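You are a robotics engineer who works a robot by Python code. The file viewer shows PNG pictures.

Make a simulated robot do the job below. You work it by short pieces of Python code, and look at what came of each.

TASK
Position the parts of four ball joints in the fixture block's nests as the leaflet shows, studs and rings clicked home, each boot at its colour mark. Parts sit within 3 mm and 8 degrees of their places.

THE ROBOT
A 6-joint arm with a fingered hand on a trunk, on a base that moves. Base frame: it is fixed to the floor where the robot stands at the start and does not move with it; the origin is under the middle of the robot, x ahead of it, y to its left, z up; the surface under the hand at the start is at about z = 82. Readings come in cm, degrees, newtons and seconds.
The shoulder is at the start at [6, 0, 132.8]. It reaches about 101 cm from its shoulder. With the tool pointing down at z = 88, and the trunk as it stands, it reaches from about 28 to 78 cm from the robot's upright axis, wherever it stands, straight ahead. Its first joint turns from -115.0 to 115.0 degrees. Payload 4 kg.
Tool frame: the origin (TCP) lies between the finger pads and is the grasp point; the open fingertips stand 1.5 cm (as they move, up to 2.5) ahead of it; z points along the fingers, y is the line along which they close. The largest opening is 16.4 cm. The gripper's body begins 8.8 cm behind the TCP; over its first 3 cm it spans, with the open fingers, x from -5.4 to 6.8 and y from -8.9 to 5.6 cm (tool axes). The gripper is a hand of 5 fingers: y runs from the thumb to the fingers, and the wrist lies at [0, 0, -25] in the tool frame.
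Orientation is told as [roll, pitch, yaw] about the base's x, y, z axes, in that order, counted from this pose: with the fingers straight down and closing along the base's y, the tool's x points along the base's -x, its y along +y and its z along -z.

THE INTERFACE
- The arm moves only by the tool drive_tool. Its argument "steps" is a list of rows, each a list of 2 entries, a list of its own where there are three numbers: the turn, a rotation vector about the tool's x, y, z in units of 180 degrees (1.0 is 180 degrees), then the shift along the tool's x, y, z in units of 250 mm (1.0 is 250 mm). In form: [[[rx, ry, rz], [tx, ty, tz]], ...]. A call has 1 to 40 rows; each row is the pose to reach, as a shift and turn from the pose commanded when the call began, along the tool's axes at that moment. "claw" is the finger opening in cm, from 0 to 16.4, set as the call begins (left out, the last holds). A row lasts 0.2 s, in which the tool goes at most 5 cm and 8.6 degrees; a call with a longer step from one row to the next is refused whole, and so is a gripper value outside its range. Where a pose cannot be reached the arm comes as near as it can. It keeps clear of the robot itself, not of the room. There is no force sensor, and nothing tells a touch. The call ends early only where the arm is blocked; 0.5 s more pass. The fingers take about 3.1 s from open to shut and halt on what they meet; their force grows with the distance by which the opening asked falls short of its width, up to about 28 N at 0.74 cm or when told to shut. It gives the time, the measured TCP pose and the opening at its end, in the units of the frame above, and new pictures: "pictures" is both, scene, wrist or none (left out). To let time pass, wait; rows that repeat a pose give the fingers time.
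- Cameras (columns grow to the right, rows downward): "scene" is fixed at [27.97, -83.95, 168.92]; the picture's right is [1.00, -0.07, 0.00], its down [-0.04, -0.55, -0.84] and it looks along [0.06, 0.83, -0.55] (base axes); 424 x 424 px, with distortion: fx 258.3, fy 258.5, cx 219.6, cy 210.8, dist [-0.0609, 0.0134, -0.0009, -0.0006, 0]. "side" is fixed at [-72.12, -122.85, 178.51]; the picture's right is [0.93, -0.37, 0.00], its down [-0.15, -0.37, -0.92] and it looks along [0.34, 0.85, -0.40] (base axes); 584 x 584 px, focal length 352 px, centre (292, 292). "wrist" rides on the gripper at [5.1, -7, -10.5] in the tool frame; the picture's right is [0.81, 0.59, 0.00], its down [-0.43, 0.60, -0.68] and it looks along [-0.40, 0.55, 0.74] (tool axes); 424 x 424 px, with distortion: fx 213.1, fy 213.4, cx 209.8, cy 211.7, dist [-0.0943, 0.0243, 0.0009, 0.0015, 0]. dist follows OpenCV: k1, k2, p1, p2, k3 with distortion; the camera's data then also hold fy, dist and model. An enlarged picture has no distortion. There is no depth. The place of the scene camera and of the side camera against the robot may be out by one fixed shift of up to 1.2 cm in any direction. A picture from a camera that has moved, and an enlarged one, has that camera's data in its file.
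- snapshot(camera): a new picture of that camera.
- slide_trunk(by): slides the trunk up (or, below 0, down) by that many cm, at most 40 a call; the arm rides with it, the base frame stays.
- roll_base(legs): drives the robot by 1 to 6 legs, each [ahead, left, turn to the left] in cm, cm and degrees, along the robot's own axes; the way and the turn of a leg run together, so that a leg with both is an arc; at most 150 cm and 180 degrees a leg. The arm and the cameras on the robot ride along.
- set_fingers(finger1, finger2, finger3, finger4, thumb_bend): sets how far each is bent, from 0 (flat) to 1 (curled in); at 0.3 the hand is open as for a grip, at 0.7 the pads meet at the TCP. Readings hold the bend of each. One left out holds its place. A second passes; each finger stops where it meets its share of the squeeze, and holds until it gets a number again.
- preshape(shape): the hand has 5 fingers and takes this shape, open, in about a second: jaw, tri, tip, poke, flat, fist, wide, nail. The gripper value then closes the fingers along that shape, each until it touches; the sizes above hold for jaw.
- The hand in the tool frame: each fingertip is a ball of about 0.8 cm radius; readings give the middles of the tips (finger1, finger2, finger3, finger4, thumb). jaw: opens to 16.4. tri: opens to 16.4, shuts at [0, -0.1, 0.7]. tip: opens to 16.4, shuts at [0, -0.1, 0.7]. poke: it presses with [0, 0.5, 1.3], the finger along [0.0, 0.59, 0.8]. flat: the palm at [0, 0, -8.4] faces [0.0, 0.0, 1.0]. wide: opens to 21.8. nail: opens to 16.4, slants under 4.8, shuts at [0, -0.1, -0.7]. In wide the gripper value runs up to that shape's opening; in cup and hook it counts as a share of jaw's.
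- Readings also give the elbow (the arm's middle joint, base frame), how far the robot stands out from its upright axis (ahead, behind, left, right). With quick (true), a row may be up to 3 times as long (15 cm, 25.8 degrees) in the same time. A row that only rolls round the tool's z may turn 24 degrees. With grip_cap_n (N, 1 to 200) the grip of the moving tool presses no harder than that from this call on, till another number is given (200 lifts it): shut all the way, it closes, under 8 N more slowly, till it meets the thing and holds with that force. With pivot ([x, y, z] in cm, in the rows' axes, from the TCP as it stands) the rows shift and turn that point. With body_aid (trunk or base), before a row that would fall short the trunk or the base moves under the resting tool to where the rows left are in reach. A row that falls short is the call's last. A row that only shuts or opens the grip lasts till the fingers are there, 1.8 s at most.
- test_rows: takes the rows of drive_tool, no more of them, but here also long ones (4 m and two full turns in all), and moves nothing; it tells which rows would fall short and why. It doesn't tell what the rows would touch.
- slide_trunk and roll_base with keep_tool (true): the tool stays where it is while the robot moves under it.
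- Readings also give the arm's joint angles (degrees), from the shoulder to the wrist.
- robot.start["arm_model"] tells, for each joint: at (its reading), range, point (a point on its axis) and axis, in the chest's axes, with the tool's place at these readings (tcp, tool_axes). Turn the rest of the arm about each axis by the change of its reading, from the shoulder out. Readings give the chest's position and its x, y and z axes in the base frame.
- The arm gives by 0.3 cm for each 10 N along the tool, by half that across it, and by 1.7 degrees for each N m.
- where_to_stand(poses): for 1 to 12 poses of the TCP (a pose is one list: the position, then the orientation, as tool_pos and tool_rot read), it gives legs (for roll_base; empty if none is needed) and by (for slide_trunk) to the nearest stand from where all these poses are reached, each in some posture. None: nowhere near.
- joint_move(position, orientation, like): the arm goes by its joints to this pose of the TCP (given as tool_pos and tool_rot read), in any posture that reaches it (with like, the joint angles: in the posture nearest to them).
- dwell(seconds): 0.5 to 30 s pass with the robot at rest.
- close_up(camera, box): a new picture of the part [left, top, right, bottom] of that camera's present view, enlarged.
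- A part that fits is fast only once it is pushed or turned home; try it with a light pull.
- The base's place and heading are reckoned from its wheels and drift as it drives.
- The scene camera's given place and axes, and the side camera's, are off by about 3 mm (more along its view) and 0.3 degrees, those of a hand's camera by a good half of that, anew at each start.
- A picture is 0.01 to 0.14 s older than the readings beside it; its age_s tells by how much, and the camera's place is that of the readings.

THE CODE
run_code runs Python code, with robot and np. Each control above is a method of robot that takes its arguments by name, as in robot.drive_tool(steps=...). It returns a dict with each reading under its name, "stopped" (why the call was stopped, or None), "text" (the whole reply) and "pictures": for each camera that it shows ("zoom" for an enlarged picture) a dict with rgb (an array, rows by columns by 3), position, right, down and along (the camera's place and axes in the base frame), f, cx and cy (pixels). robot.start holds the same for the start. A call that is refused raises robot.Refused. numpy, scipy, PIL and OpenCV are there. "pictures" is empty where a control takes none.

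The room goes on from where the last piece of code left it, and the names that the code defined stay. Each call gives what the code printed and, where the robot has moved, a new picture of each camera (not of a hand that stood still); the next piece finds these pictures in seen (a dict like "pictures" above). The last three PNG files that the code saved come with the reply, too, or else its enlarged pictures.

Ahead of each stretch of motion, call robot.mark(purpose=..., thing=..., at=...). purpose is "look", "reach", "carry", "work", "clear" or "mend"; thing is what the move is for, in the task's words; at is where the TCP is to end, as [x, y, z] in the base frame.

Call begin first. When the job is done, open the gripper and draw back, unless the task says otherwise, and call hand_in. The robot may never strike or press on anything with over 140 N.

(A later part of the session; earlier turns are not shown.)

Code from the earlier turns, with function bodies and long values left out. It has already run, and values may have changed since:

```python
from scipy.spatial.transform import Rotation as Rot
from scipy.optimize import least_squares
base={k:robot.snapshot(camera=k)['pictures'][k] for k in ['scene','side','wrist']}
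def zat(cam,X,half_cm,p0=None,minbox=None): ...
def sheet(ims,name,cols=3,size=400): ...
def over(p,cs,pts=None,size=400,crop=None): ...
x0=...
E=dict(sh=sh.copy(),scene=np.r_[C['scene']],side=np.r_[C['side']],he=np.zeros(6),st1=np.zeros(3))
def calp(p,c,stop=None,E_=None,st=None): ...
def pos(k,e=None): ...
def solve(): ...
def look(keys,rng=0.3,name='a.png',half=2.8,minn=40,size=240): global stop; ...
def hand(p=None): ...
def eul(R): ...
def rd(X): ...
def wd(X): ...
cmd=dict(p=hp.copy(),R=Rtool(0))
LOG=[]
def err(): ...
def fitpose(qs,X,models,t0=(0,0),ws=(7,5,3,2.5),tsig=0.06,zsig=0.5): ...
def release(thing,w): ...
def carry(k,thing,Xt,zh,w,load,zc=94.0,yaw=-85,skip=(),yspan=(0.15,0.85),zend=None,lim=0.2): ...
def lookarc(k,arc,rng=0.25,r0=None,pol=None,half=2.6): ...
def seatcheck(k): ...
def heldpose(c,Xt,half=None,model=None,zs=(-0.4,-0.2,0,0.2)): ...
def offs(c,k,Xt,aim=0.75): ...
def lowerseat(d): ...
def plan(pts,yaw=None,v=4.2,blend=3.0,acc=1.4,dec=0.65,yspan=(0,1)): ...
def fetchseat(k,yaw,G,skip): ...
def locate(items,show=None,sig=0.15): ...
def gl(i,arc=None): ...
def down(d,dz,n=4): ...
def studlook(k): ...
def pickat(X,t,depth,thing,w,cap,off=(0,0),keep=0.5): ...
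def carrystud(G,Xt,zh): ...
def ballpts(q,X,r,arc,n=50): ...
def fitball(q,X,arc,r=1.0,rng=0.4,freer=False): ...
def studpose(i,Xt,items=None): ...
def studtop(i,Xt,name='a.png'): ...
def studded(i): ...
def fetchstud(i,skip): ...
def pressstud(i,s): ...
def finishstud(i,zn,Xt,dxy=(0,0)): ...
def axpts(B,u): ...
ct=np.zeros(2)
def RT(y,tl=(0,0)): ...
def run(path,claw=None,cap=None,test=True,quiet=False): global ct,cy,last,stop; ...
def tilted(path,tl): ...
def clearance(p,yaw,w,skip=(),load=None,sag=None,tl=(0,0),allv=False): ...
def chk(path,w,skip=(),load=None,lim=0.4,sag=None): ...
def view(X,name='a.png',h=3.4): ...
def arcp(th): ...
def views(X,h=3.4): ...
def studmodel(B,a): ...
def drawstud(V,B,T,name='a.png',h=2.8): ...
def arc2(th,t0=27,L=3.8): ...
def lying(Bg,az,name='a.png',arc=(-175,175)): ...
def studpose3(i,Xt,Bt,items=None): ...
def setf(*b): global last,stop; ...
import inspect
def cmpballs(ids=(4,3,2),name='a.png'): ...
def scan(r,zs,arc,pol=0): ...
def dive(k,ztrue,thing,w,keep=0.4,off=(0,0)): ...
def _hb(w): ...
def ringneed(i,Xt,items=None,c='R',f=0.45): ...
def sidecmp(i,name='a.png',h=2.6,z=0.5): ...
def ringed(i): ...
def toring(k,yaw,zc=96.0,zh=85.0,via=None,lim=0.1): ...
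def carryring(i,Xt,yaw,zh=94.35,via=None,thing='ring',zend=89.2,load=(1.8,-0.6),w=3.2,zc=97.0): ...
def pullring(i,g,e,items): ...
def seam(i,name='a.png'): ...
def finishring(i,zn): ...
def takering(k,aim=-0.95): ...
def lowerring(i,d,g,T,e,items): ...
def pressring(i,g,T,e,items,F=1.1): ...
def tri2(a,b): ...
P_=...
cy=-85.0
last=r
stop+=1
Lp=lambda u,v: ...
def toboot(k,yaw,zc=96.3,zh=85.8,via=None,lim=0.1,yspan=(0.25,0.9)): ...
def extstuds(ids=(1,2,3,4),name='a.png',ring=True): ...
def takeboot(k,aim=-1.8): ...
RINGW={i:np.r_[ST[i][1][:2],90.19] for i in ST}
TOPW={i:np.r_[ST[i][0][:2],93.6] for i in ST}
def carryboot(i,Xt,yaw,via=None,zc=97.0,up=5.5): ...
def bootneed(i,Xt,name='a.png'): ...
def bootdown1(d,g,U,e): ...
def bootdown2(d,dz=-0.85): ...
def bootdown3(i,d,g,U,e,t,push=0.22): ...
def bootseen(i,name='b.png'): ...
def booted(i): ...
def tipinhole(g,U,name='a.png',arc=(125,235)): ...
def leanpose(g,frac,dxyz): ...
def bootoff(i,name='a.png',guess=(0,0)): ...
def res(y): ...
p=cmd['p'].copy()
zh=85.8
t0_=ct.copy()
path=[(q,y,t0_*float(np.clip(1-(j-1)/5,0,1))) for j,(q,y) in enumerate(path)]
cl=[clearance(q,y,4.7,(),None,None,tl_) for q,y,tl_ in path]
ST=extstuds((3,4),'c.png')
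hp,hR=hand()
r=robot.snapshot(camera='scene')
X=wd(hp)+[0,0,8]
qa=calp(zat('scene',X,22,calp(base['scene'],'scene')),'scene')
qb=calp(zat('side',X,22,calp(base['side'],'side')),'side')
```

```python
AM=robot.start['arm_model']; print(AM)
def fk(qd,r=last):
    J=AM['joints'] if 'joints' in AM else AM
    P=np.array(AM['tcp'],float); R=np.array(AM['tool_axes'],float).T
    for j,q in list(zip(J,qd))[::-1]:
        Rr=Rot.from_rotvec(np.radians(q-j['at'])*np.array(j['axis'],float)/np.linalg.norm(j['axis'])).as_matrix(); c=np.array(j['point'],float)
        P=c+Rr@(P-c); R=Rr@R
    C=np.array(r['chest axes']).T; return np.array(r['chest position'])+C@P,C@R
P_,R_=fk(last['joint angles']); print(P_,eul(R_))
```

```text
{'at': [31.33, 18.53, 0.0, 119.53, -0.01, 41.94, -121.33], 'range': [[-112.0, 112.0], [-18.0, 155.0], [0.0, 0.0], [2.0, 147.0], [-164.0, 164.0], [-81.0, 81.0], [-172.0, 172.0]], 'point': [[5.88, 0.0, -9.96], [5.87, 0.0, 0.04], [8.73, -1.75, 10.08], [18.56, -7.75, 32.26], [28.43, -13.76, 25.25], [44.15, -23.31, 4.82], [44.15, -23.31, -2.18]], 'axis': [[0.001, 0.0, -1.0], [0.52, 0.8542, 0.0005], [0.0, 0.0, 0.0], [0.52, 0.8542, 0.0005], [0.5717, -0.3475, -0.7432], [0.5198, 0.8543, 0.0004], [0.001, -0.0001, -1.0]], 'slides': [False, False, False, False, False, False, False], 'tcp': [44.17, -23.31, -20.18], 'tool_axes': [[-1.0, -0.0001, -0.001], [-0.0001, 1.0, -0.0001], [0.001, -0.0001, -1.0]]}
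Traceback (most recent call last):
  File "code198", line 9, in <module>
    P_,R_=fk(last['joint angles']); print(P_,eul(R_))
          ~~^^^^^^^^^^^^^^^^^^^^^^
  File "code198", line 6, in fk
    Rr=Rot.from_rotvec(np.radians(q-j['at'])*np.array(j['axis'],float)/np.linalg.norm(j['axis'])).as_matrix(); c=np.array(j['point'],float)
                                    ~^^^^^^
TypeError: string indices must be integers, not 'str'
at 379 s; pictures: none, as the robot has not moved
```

```python
def fk(qd,r=None):
    r=r or last; P=np.array(AM['tcp'],float); R=np.array(AM['tool_axes'],float).T
    for j in range(6,-1,-1):
        ax=np.array(AM['axis'][j],float)
        if np.linalg.norm(ax)<0.5: continue
        Rr=Rot.from_rotvec(np.radians(qd[j]-AM['at'][j])*ax/np.linalg.norm(ax)).as_matrix(); c=np.array(AM['point'][j],float)
        P=c+Rr@(P-c); R=Rr@R
    C=np.array(r['chest axes']).T; return np.array(r['chest position'])+C@P,C@R
qa_=np.array(last['joint angles']); P_,R_=fk(qa_); print(P_,eul(R_))
def ik(p,R,q0_):
    def res(x):
        q=np.insert(x,2,0); P,Rr=fk(q); return np.r_[P-p,30*Rot.from_matrix(Rr@R.T).as_rotvec()]
    return np.insert(least_squares(res,np.delete(q0_,2)).x,2,0)
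X=rd(pos('Br'))
for z in (88.5,86.5):
    tg=np.r_[X[:2],z]; qb_=ik(tg,RT(-85),np.array([-32,62,0,108,0,10,27.])); print(z,qb_)
    for s_ in np.linspace(0,1,9):
        P,R=fk(qa_+(qb_-qa_)*s_); e_=eul(R); print(np.round(P,1),np.round(e_,1),clearance(P,e_[2],4.7,(),None,None,e_[:2],True)[:2])
```

```text
[64.64 27.8  89.41] [  2.03  -1.76 -85.25]
88.5 [-31.3   64.19   0.   105.44   0.46  10.3   25.71]
[64.6 27.8 89.4] [  2.   -1.8 -85.3] [(4.73, 'G4'), (5.13, 'Br')]
[66.3 28.2 89.4] [  5.5  -1.3 -85.4] [(4.78, 'Br'), (5.96, 'G4')]
[67.5 29.  89.4] [  7.9   0.6 -85.2] [(4.48, 'Br'), (5.28, 'rack')]
[68.  30.1 89.4] [  8.7   2.9 -84.9] [(4.37, 'Br'), (5.29, 'rack')]
[67.8 31.  89.3] [  8.    5.1 -84.6] [(4.47, 'Br'), (5.27, 'leaf')]
[67.1 31.4 89.1] [  6.    6.2 -84.4] [(4.6, 'Br'), (5.6, 'leaf')]
[66.2 31.2 88.9] [  3.5   5.8 -84.5] [(4.6, 'Br'), (6.14, 'leaf')]
[65.5 30.1 88.7] [  1.2   3.6 -84.7] [(4.41, 'Br'), (5.58, 'G4')]
[65.4 28.5 88.5] [ -0.  -0. -85.] [(4.37, 'Br'), (5.29, 'G4')]
86.5 [-31.3   67.3    0.   103.19   0.5    9.43  25.68]
[64.6 27.8 89.4] [  2.   -1.8 -85.3] [(4.73, 'G4'), (5.13, 'Br')]
[66.3 28.1 89.1] [  5.4  -1.4 -85.4] [(4.55, 'Br'), (5.84, 'rack')]
[67.5 28.9 88.9] [  7.7   0.3 -85.3] [(4.01, 'Br'), (4.97, 'rack')]
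[67.9 29.9 88.6] [  8.5   2.5 -85. ] [(3.62, 'Br'), (4.83, 'rack')]
[67.8 30.8 88.3] [  7.9   4.5 -84.7] [(3.45, 'Br'), (4.79, 'leaf')]
[67.1 31.2 87.8] [  6.    5.6 -84.5] [(3.32, 'Br'), (4.96, 'leaf')]
[66.3 31.  87.4] [  3.5   5.3 -84.6] [(3.11, 'Br'), (5.35, 'leaf')]
[65.6 30.  86.9] [  1.2   3.4 -84.8] [(2.75, 'Br'), (5.16, 'block')]
[65.4 28.5 86.5] [  0.   0. -85.] [(2.49, 'Br'), (4.77, 'block')]
at 379 s; pictures: none, as the robot has not moved
```

```python
tg=np.array([X[0]+0.03,X[1],88.5]); robot.mark(purpose='mend',thing='boot',at=tg.tolist())
r=robot.joint_move(position=tg.tolist(),orientation=[0,0,-85],like=[-31.3,64.2,0,105.4,0.5,10.3,25.7]); last=r; stop+=1; print(r['text'])
cmd['p']=tg.copy(); cy=-85.0; ct=np.zeros(2); cmd['R']=RT(cy); hp,hR=hand(); LOG.append((cmd['p'].copy(),cy,hp,hR,np.array(last['tool_pos']),last['tool_rot'])); print(err(),eul(hR))
look(['Br'],rng=0.35); solve(); print(pos('Br'))
_run=run
def run(*a,**k):
    r=_run(*a,**k)
    if 'out of reach' in r['text'] or r['stopped']: print(r['text']); raise Exception('fell short')
    if abs(r['joint angles'][4])>25: print('forearm roll',r['joint angles'])
    return r
```

```text
t: 384.5
tool_pos: [65.43, 28.63, 88.44]
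tool_rot: [0.0, 0.0, -84.9]
width: 4.73
shape: nail
bend: [0.0, 0.63, 0.63, 0.0, 0.52]
fingertips: [[11.27, -3.68, -1.06], [1.77, 2.42, -0.67], [-1.93, 2.5, -0.69], [-11.05, -3.62, -0.82], [-0.07, -3.1, -0.65]]
joint angles: [-31.4, 64.2, 0.0, 105.5, 0.8, 10.3, 25.4]
elbow: [55.77, 22.33, 152.78]
trunk travel left (down, up): [-93.6, 5.4]
robot x, y, heading: [21.19, 5.06, -0.2]
stands out: [51.7, 35.2, 35.7, 30.8]
chest position: [21.46, 5.46, 140.82]
chest axes: [[1.0, -0.0023, -0.0015], [0.0023, 1.0, -0.0021], [0.0015, 0.0021, 1.0]]
[ 0.27 -0.04  0.1 ] [ -0.05  -0.04 -85.02]
Br d [ 0.1  -0.02] r 0.632 n 90 
[64.84 28.46 84.13]
at 384 s; pictures: scene, wrist, side, a.png
```

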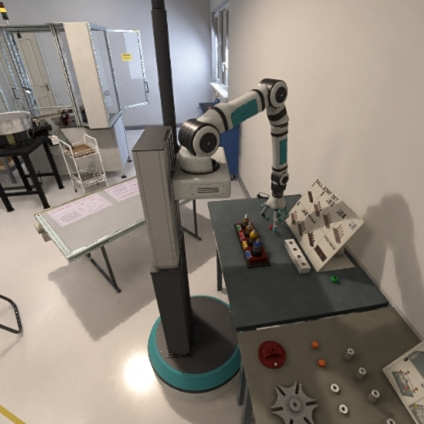

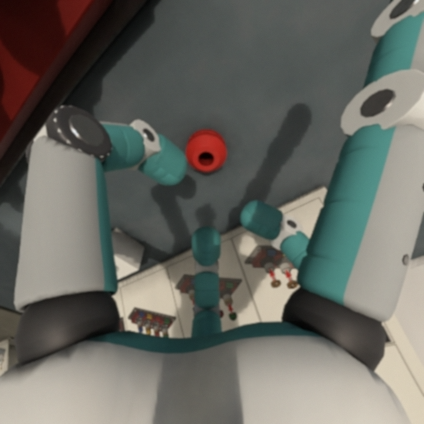

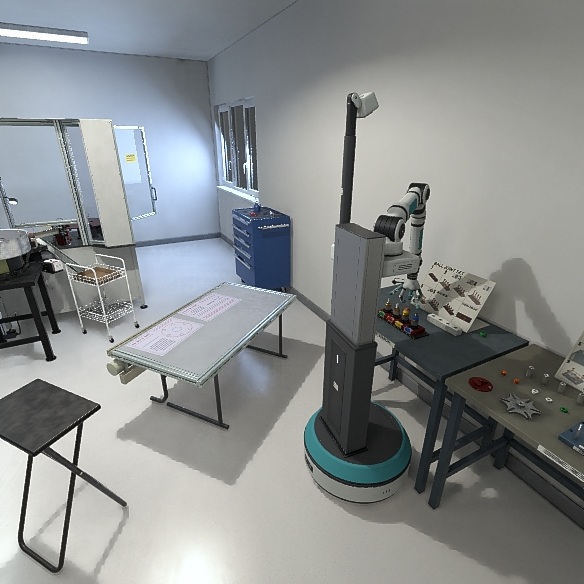

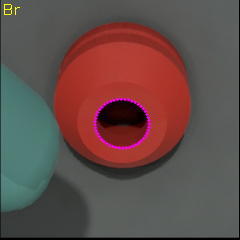

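```python
MEAN=np.array([-0.02,0.0,0.12])
for i in ST: RINGW[i][:2]=0.67*RINGW[i][:2]+0.33*ST[i][1][:2]; TOPW[i][:2]=0.6*TOPW[i][:2]+0.4*ST[i][0][:2]
g=takeboot('Br')
```

```text
t 386.2 n 7 cmd [65.38 28.56 82.23] err [ 0.09 -0.02 -0.05] rot [ -0.09  -0.09 -84.96] w 4.73 
held B top [65.31 28.57 84.19] tool [ 0.04 -0.16 -2.02] lean deg [-0.11  0.33] bottom [65.31 28.56 82.34] n 240/285 rms 0.26 [240]
[[11.27, -3.68, -1.06], [1.77, 2.42, -0.67], [-1.93, 2.5, -0.69], [-11.05, -3.62, -0.82], [-0.07, -3.1, -0.65]]
t 387.1 n 2 cmd [65.38 28.56 82.37] err [ 0.1  -0.07 -0.05] rot [ -0.13  -0.11 -84.85] w 3.02 
[[11.27, -3.68, -1.06], [1.28, 1.8, -0.72], [-1.3, 1.77, -0.7], [-11.11, -3.52, -0.79], [-0.06, -2.36, -0.66]]
held B top [65.3  28.59 84.18] tool [ 0.11 -0.17 -1.86] lean deg [0.12 0.28] bottom [65.3  28.58 82.33] n 234/285 rms 0.27 [234, 232, 232]
at 387 s; pictures: scene, wrist, side, a.png
```

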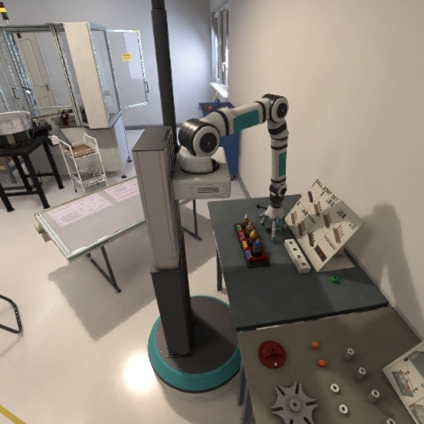

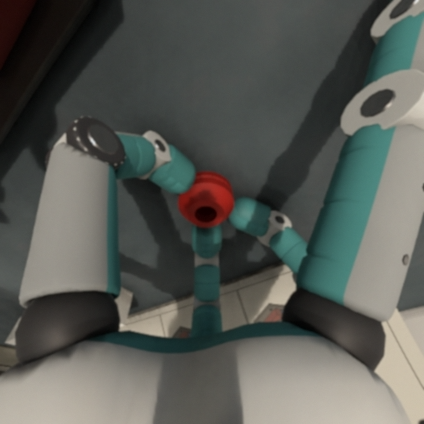

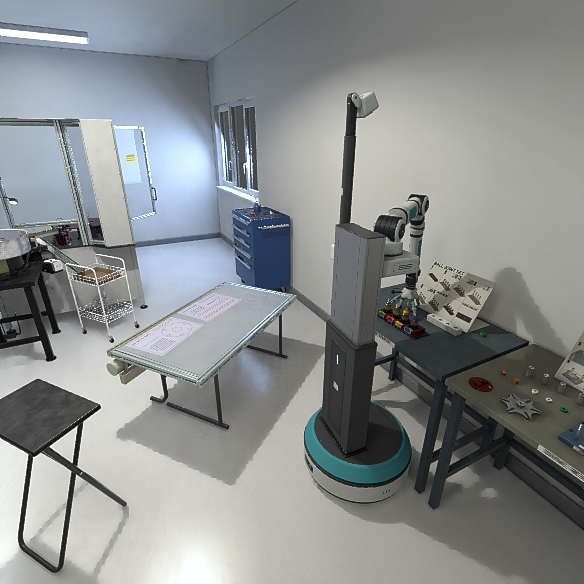

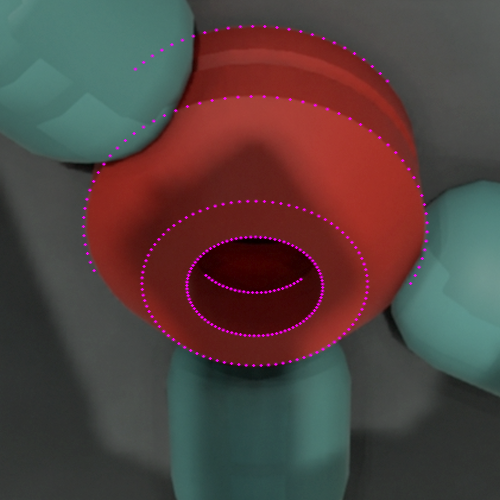

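```python
Xt=g['tool']; carryboot(3,Xt,-85,via=[[61.5,26.5,97.0]],up=8.0); print(last['joint angles'])
d,g,U,e,t=bootneed(3,Xt,'c.png'); Xt=g['tool']
print([clearance(np.r_[cmd['p'][:2]+d,z],cy,3.0,['G3','N3'],None,True,(0,0),True)[:2] for z in (92,90)])
assert g['n']>150 and np.degrees(np.hypot(*g['ax'][:2]))<5
bootdown1(d,g,U-[0,0,0.05],e); d,g,U,e,t=bootneed(3,Xt,'b.png'); f=tipinhole(g,U,arc=(140,220))
```

```text
least clearance (1.45, 'G4') at 14 of 15
[(3.19, 'block'), (3.6, 'block'), (4.59, 'block'), (5.59, 'G4'), (6.24, 'G4'), (5.8, 'G4'), (6.06, 'G4'), (5.01, 'G2'), (2.74, 'G2'), (1.91, 'G2'), (2.05, 'G2'), (2.18, 'G4'), (1.58, 'G3'), (0.83, 'G3'), (0.51, 'G3')]
t 390.4 n 15 cmd [51.05 20.24 94.29] err [ 0.29  0.16 -0.04] rot [ -0.07  -0.05 -85.04] w 2.76 
[[9.99, -3.1, -0.02], [1.34, 1.69, -0.74], [-1.2, 1.73, -0.76], [-9.44, -3.11, 0.27], [0.04, -2.32, -0.76]]
[-32.2, 51.3, 0.0, 136.7, -1.1, -7.9, 28.2]
ring shift [ 0.02 -0.05 -0.07] 145/159 collar-ring [-0.08  0.01  1.1 ] 49/75 -> top off [-0.18  0.03] stored [-0.05 -0.06]
held B top [51.14 20.43 96.05] tool [ 0.06 -0.2  -1.79] lean deg [ 0.84 -0.54] bottom [51.11 20.45 94.2 ] n 231/285 rms 0.25 [230, 231]
need [-0.33 -0.16] bottom over stud top 0.67 over ring 4.08 true err [0.27 0.21 0.04]
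[[(0.92, 'G4'), (1.0, 'G2')], [(0.26, 'G4'), (0.41, 'G2')]]
t 391.6 n 4 cmd [50.84 20.15 92.58] err [ 0.21  0.06 -0.17] rot [ -0.02   0.04 -84.96] w 2.79 
ring shift [ 0.08 -0.11 -0.19] 130/159 collar-ring [0.   0.01 1.1 ] 23/75 -> top off [0.01 0.03] stored [-0.05 -0.06]
held B top [50.84 20.26 94.2 ] tool [ 0.06 -0.2  -1.79] lean deg [ 0.88 -0.41] bottom [50.81 20.27 92.35] n 225/285 rms 0.26 [223, 225]
need [ 0.03 -0.04] bottom over stud top -1.06 over ring 2.35 true err [0.13 0.17 0.02]
tip [50.89 20.22 93.41] 43 rms 0.30 vs stored [ 0.03 -0.  ] hole bottom [50.83 20.26 93.6 ] need [ 0.06 -0.04]
at 392 s; pictures: scene, wrist, side, c.png, b.png, a.png
```

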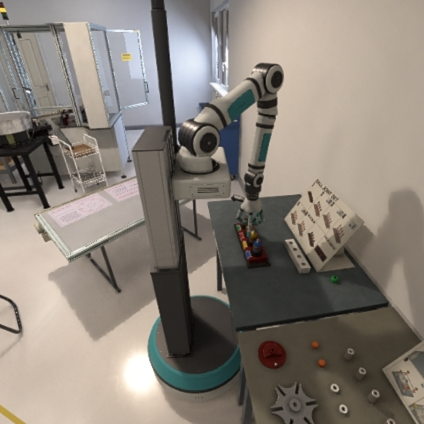

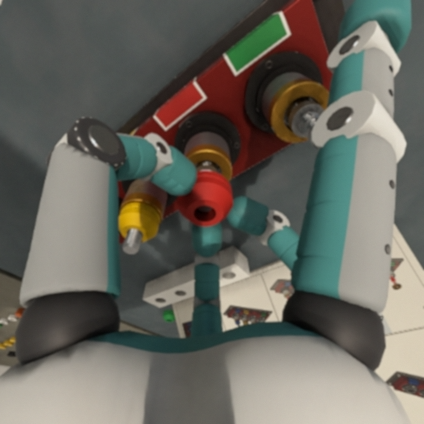

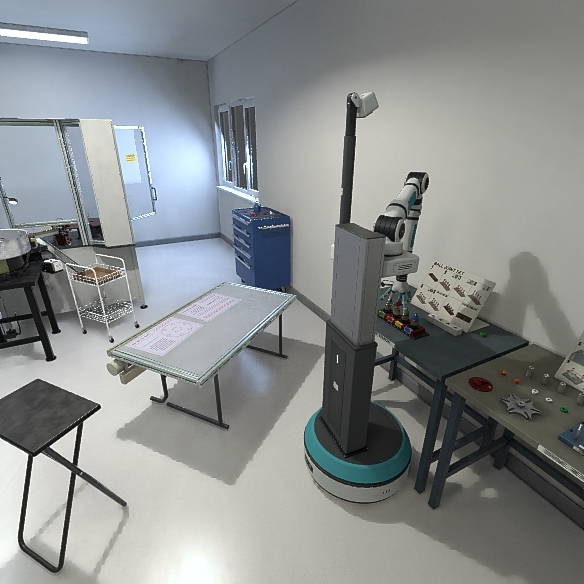

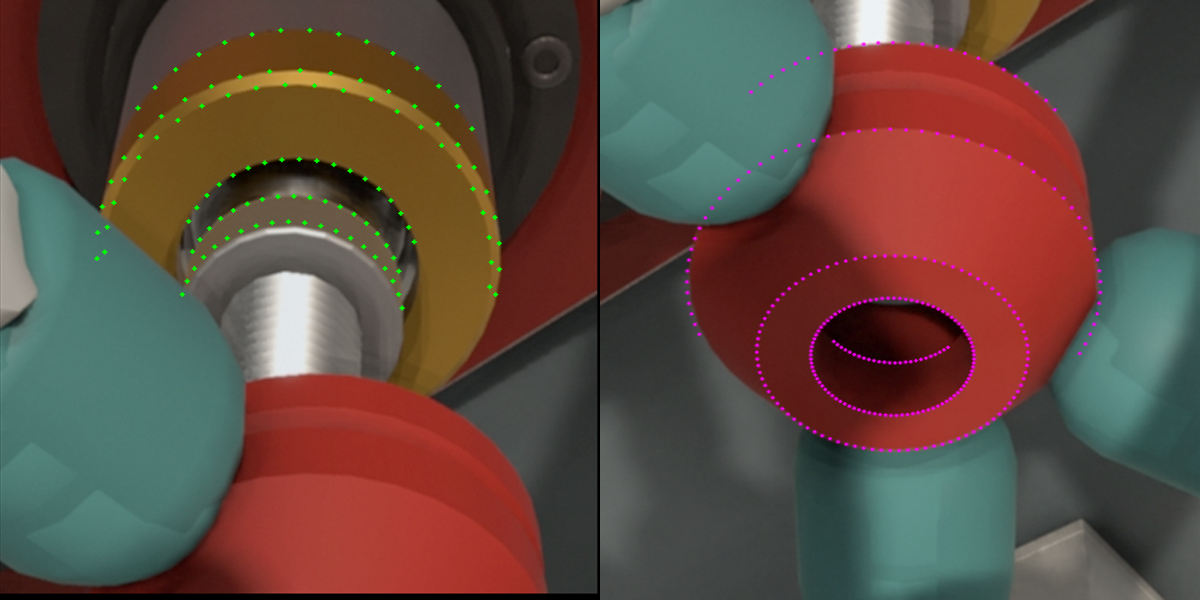

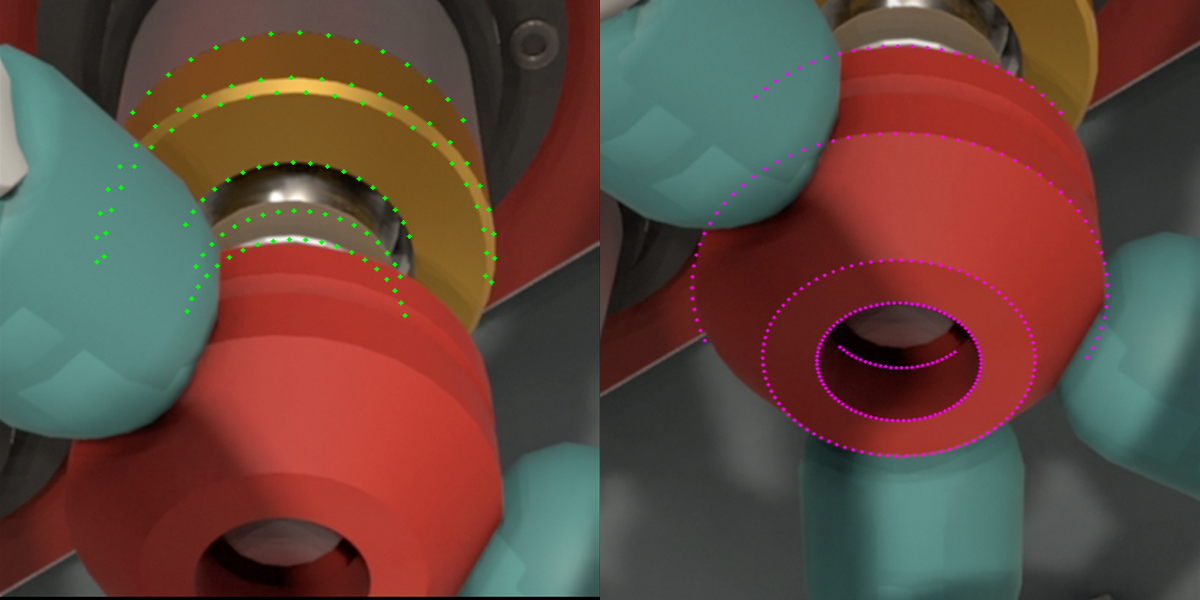

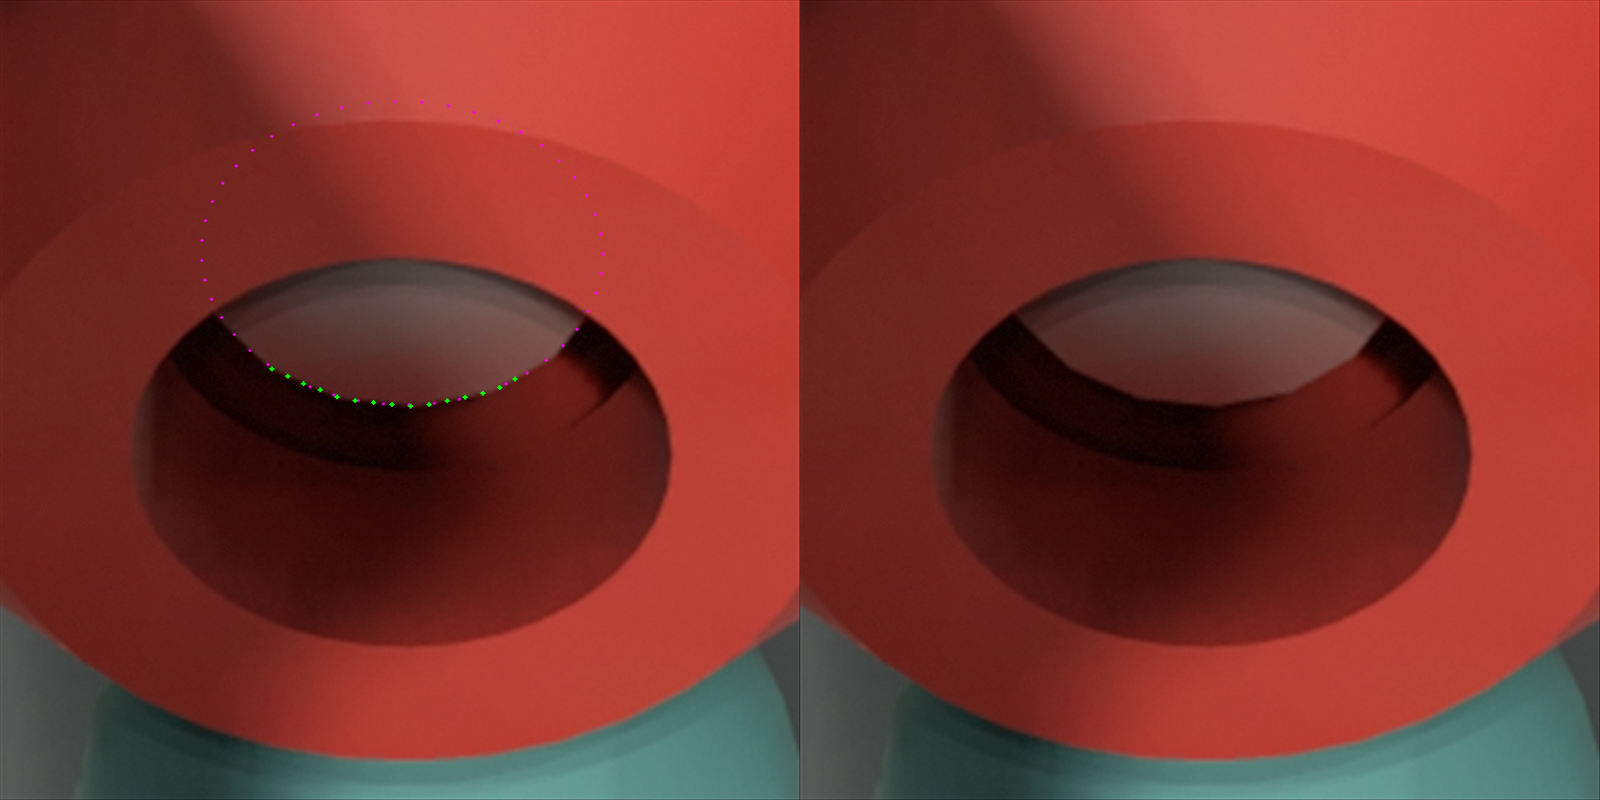

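```python
p=cmd['p'].copy(); e0=e.copy()
run([(p+[0.05,-0.02,z],cy) for z in (-0.08,-0.26,-0.5,-0.72)]); print(last['fingertips'])
d,g,U,e,t=bootneed(3,Xt)
ok=abs(g['tool'][2]-Xt[2])<0.1 and g['bot'][2]-U[2]<-1.5 and e[2]-e0[2]<0.27; print(ok)
def bootdown3(i,g,t,push=0.2):
    Q=rd(RINGW[i])+t; gap=g['bot'][2]-Q[2]; M=g['X']-g['ax']*1.2
    aim=Q[:2]+0.35*(TOPW[i]-RINGW[i])[:2]+0.5*(E['pN%d'%i]-RINGW[i][:2]); d=aim-M[:2]; D=gap+push; p=cmd['p'].copy(); print('shift',d,D); assert abs(d).max()<0.3
    run([(p+[d[0]*a,d[1]*a,-D*z],cy) for a,z in ((0.5,0.12),(1,0.38),(1,0.66),(1,0.87),(1,1))]); print(last['fingertips'])
if ok:
    bootdown3(3,g,t); ob,ot,t=bootoff(3,name='c.png'); bootseen(3)
```

```text
t 392.9 n 4 cmd [50.89 20.13 91.86] err [-0.07  0.23  0.03] rot [  0.01  -0.02 -84.85] w 2.8 
[[9.99, -3.1, -0.02], [1.3, 1.7, -0.74], [-1.22, 1.68, -0.79], [-9.44, -3.11, 0.27], [-0.01, -2.4, -0.77]]
ring shift [-0.14  0.1  -0.07] 126/159 collar-ring [-0.09 -0.    1.1 ] 29/75 -> top off [-0.19 -0.01] stored [-0.05 -0.06]
held B top [50.58 20.43 93.71] tool [ 0.09 -0.23 -1.82] lean deg [-0.44  0.61] bottom [50.59 20.41 91.86] n 209/285 rms 0.24 [209, 208]
need [0.06 0.01] bottom over stud top -1.67 over ring 1.74 true err [0.07 0.12 0.1 ]
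True
shift [0.09 0.07] 1.9429081812899625
t 394.4 n 5 cmd [50.98 20.21 89.92] err [0.   0.16 0.29] rot [ -0.09  -0.09 -84.94] w 2.89 
[[9.58, -3.15, 0.2], [1.23, 1.67, -0.79], [-1.22, 1.68, -0.79], [-9.92, -3.17, -0.01], [0.01, -2.45, -0.82]]
ring shift [-0.12  0.09  0.01] 66/66 boot-ring [ 0.08 -0.11  0.  ] 78/133 top-ring [ 0.03 -0.09  3.41] 81 ring-nest (stored) [-0.01 -0.04] true err [0.12 0.07 0.28]
at 394 s; pictures: scene, wrist, side, a.png, c.png, b.png
```

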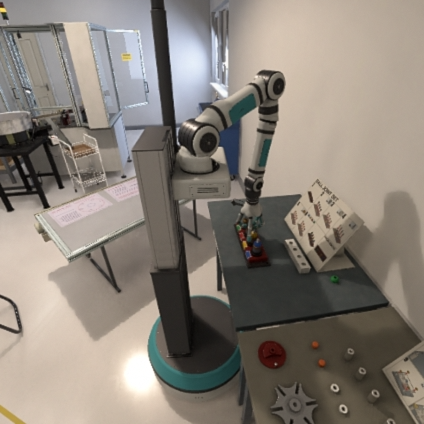

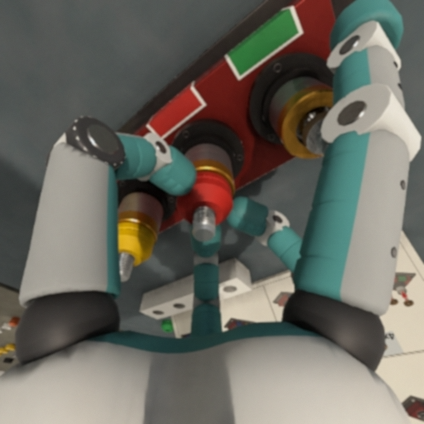

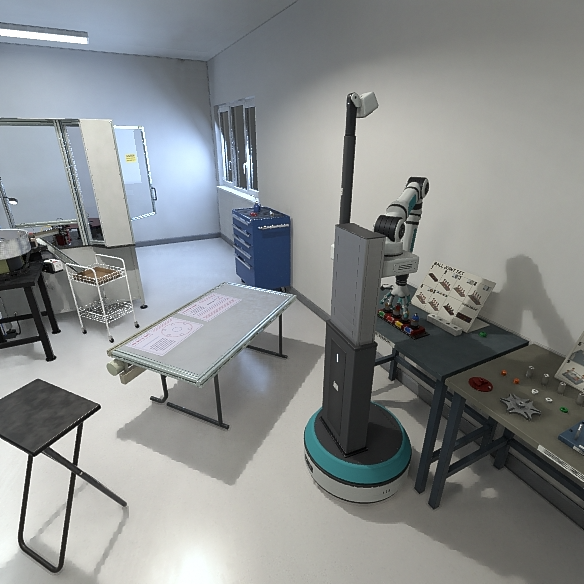

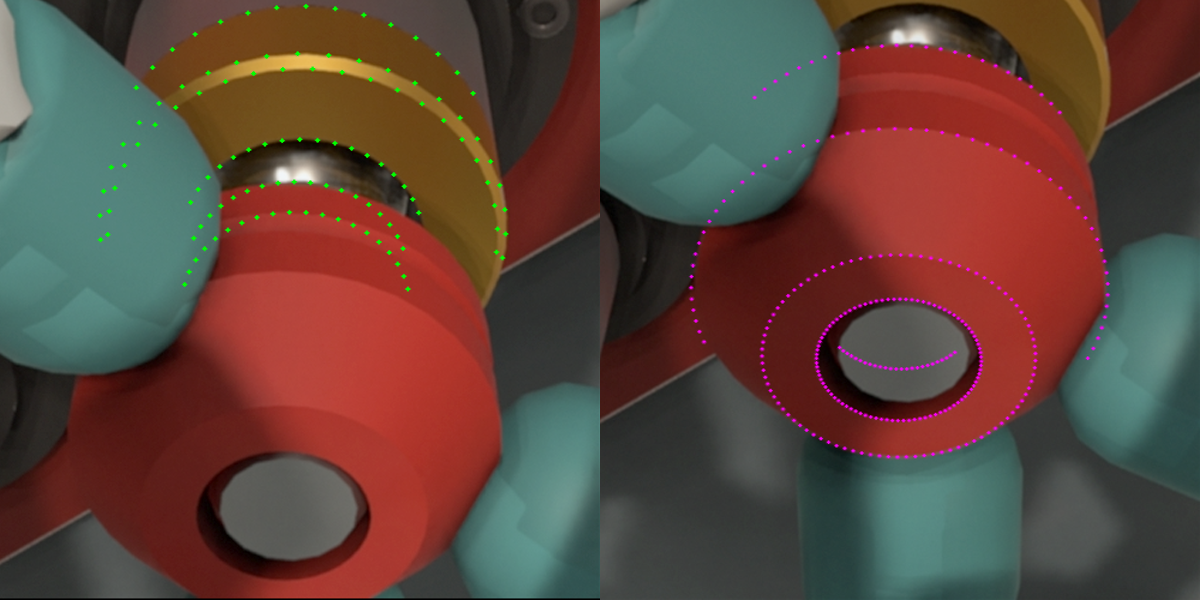

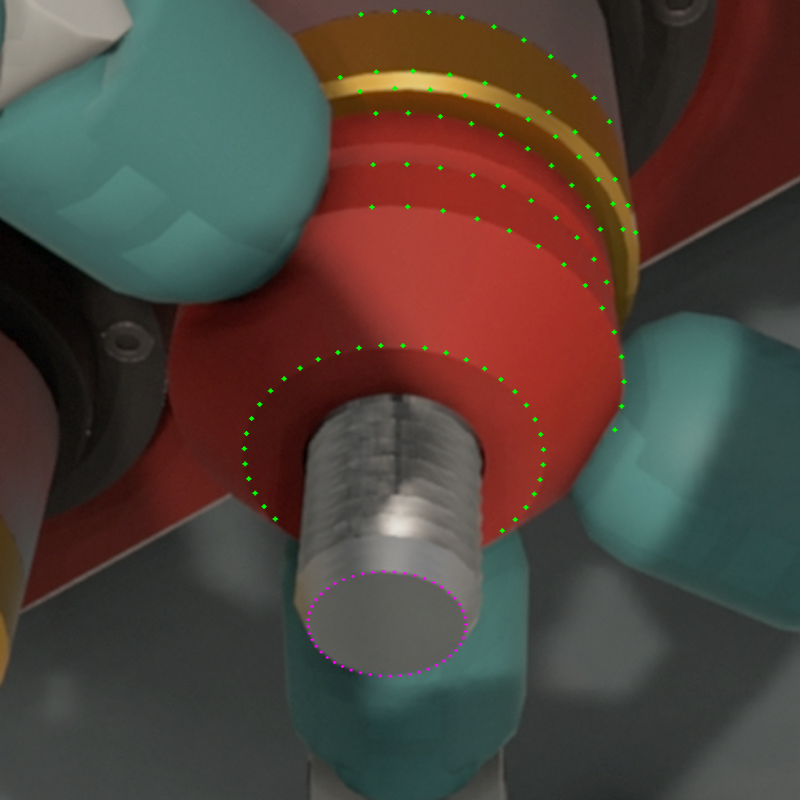

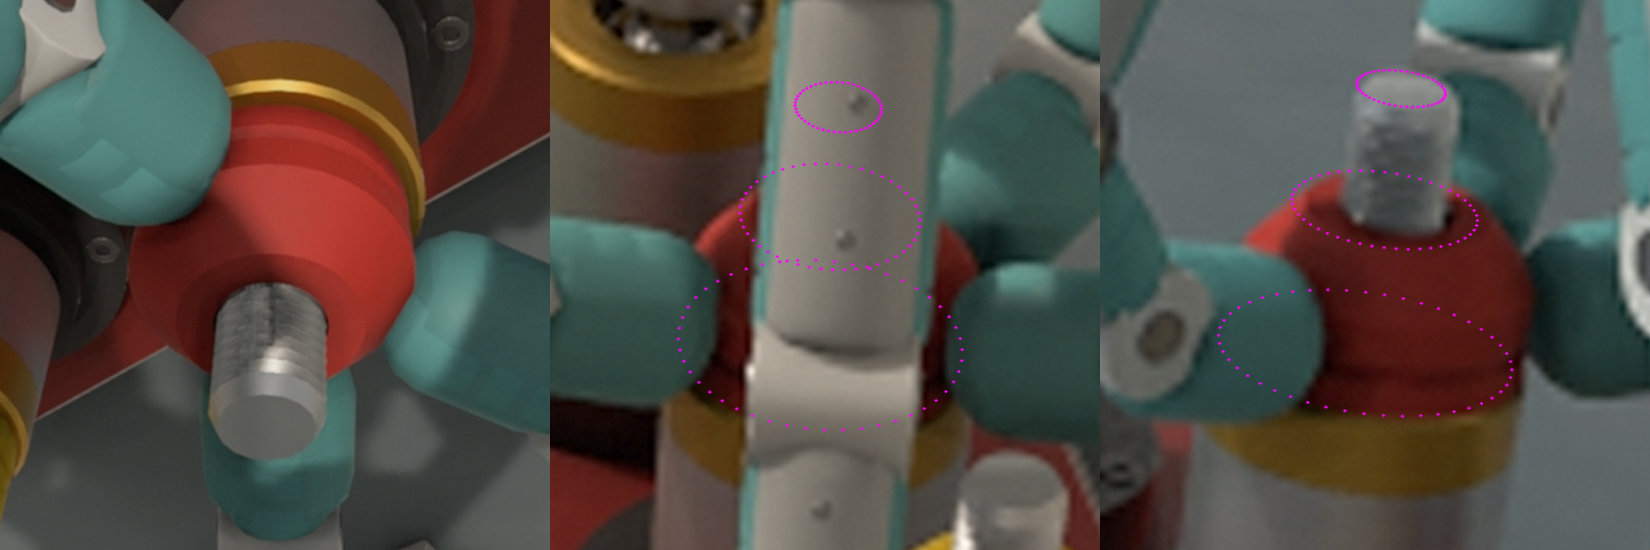

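```python
release('boot',4.6); booted(3); ob,ot,t=bootoff(3,name='c.png',guess=(0.05,-0.08))
X=rd(pos('Bg')); print(X)
for SHAPE,z,w in (('nail',82.35,4.0),('tri',83.75,4.0)):
    print(SHAPE)
    for y in range(-180,181,12):
        c0=clearance([X[0],X[1],z],y,w,['Bg'],None,False,(0,0),True)
        if c0[0][0]>-0.9: print(y,c0[:2],clearance([X[0],X[1],z+2],y,w,['Bg'],None,True,(0,0),True)[:2])
SHAPE='nail'
```

```text
t 395.9 n 1 cmd [50.98 20.21 89.92] err [0.16 0.05 0.18] rot [ -0.08  -0.03 -85.05] w 4.77 
ring shift [-0.   -0.02  0.02] 67/66 boot-ring [ 0.09 -0.05  0.  ] 73/133 top-ring [ 0.   -0.05  3.41] 79 ring-nest (stored) [-0.01 -0.04] true err [0.16 0.07 0.17]
[ 83.79 -10.65  84.13]
nail
-180 [(-0.74, 'leaf'), (-0.04, 'foot')] [(-1.1, 'leaf'), (0.56, 'rack')]
-132 [(-0.52, 'leaf'), (-0.3, 'foot')] [(-0.21, 'leaf'), (0.15, 'foot')]
-120 [(-0.52, 'leaf'), (-0.3, 'foot')] [(-0.56, 'leaf'), (0.15, 'foot')]
-108 [(-0.74, 'leaf'), (-0.3, 'foot')] [(-1.1, 'leaf'), (0.15, 'foot')]
-72 [(-0.26, 'leaf'), (-0.11, 'foot')] [(-1.05, 'leaf'), (0.15, 'foot')]
-60 [(-0.12, 'rack'), (0.11, 'leaf')] [(-0.21, 'leaf'), (-0.12, 'rack')]
-36 [(-0.74, 'leaf'), (-0.04, 'foot')] [(-1.1, 'leaf'), (0.56, 'rack')]
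12 [(-0.52, 'leaf'), (0.49, 'foot')] [(-0.21, 'leaf'), (1.9, 'foot')]
24 [(-0.52, 'leaf'), (0.13, 'foot')] [(-0.56, 'leaf'), (1.73, 'foot')]
36 [(-0.74, 'leaf'), (-0.04, 'foot')] [(-1.1, 'leaf'), (1.67, 'foot')]
84 [(-0.52, 'leaf'), (-0.3, 'foot')] [(-0.21, 'leaf'), (0.15, 'foot')]
96 [(-0.52, 'leaf'), (-0.3, 'foot')] [(-0.56, 'leaf'), (0.15, 'foot')]
108 [(-0.74, 'leaf'), (-0.3, 'foot')] [(-1.1, 'leaf'), (0.15, 'foot')]
144 [(-0.26, 'leaf'), (-0.11, 'foot')] [(-1.05, 'leaf'), (0.15, 'foot')]
156 [(-0.12, 'rack'), (0.11, 'leaf')] [(-0.21, 'leaf'), (-0.12, 'rack')]
180 [(-0.74, 'leaf'), (-0.04, 'foot')] [(-1.1, 'leaf'), (0.56, 'rack')]
tri
-180 [(-0.74, 'leaf'), (0.56, 'rack')] [(-1.04, 'leaf'), (0.96, 'rack')]
-132 [(-0.18, 'leaf'), (1.1, 'foot')] [(-0.21, 'leaf'), (1.55, 'foot')]
-120 [(-0.57, 'leaf'), (1.1, 'foot')] [(-1.05, 'leaf'), (1.55, 'foot')]
-72 [(0.46, 'leaf'), (1.17, 'foot')] [(-0.41, 'leaf'), (1.55, 'foot')]
-60 [(-0.18, 'leaf'), (-0.12, 'rack')] [(-0.21, 'leaf'), (0.47, 'rack')]
-36 [(-0.74, 'leaf'), (0.56, 'rack')] [(-1.04, 'leaf'), (0.96, 'rack')]
0 [(-0.71, 'leaf'), (2.04, 'foot')] [(-0.1, 'leaf'), (3.14, 'foot')]
12 [(-0.18, 'leaf'), (2.0, 'foot')] [(-0.21, 'leaf'), (3.11, 'foot')]
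24 [(-0.57, 'leaf'), (1.76, 'foot')] [(-0.59, 'leaf'), (2.93, 'foot')]
36 [(-0.74, 'leaf'), (1.64, 'foot')] [(-1.04, 'leaf'), (2.85, 'foot')]
72 [(-0.71, 'leaf'), (1.1, 'foot')] [(-0.1, 'leaf'), (1.55, 'foot')]
84 [(-0.18, 'leaf'), (1.1, 'foot')] [(-0.21, 'leaf'), (1.55, 'foot')]
96 [(-0.57, 'leaf'), (1.1, 'foot')] [(-1.05, 'leaf'), (1.55, 'foot')]
144 [(0.46, 'leaf'), (1.17, 'foot')] [(-0.41, 'leaf'), (1.55, 'foot')]
156 [(-0.18, 'leaf'), (-0.12, 'rack')] [(-0.21, 'leaf'), (0.47, 'rack')]
180 [(-0.74, 'leaf'), (0.56, 'rack')] [(-1.04, 'leaf'), (0.96, 'rack')]
at 396 s; pictures: scene, wrist, side, c.png
```

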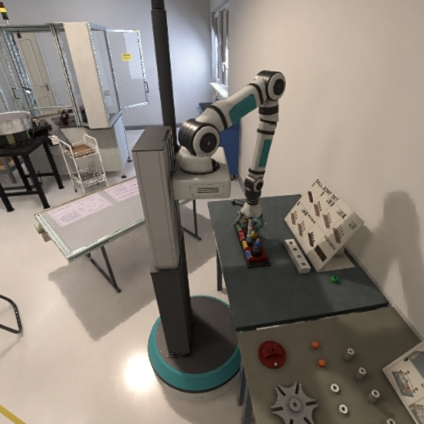

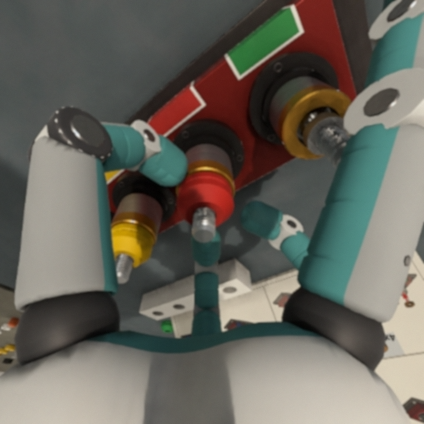

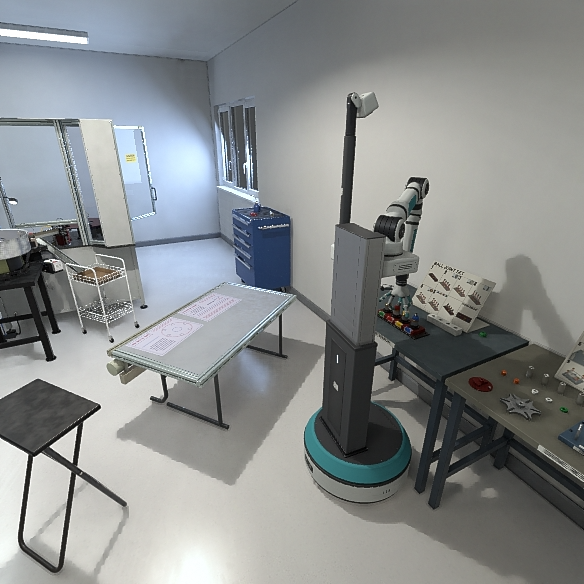

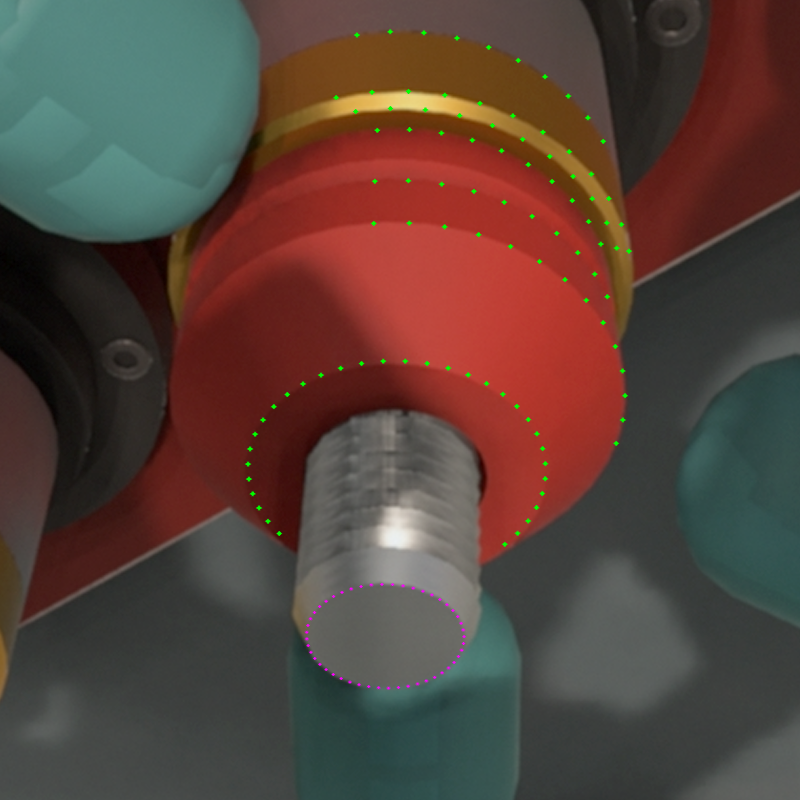

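```python
import inspect
from PIL import Image
ims=[]
X=np.array([80.,-8.,90.])
for c in ('scene','side'):
    q=calp(zat(c,X,22,calp(base[c],c)),c); ims.append(over(q,[],size=700,crop=(X,22)))
sheet(ims,'a.png',2,700)
pw=robot.snapshot(camera='wrist')['pictures']['wrist']
Image.fromarray(pw['rgb']).resize((848,848)).save('b.png')
print(last.keys()); print(last['text'])
```

```text
dict_keys(['stopped', 'text', 't', 'tool_pos', 'tool_rot', 'width', 'shape', 'bend', 'fingertips', 'joint angles', 'elbow', "joints allow a turn about the tool's z of", 'trunk travel left (down, up)', 'robot x, y, heading', 'stands out', 'chest position', 'chest axes', 'pictures'])
t: 395.9
tool_pos: [51.1, 20.34, 90.04]
tool_rot: [-0.1, 0.0, -84.9]
width: 4.77
shape: nail
bend: [0.02, 0.64, 0.63, 0.0, 0.52]
fingertips: [[11.09, -3.56, -0.94], [1.78, 2.54, -0.74], [-1.86, 2.36, -0.82], [-11.22, -3.57, -1.02], [-0.03, -3.12, -0.82]]
joint angles: [-32.2, 59.4, 0.0, 132.3, -0.7, -11.6, 27.7]
elbow: [54.43, 22.36, 155.56]
joints allow a turn about the tool's z of: [140.0, -200.0]
trunk travel left (down, up): [-93.6, 5.4]
robot x, y, heading: [21.19, 5.05, -0.2]
stands out: [41.5, 35.2, 30.8, 30.8]
chest position: [21.37, 5.41, 140.83]
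chest axes: [[1.0, -0.0023, -0.0011], [0.0023, 1.0, -0.0018], [0.0011, 0.0018, 1.0]]
at 396 s; pictures: a.png, b.png
```

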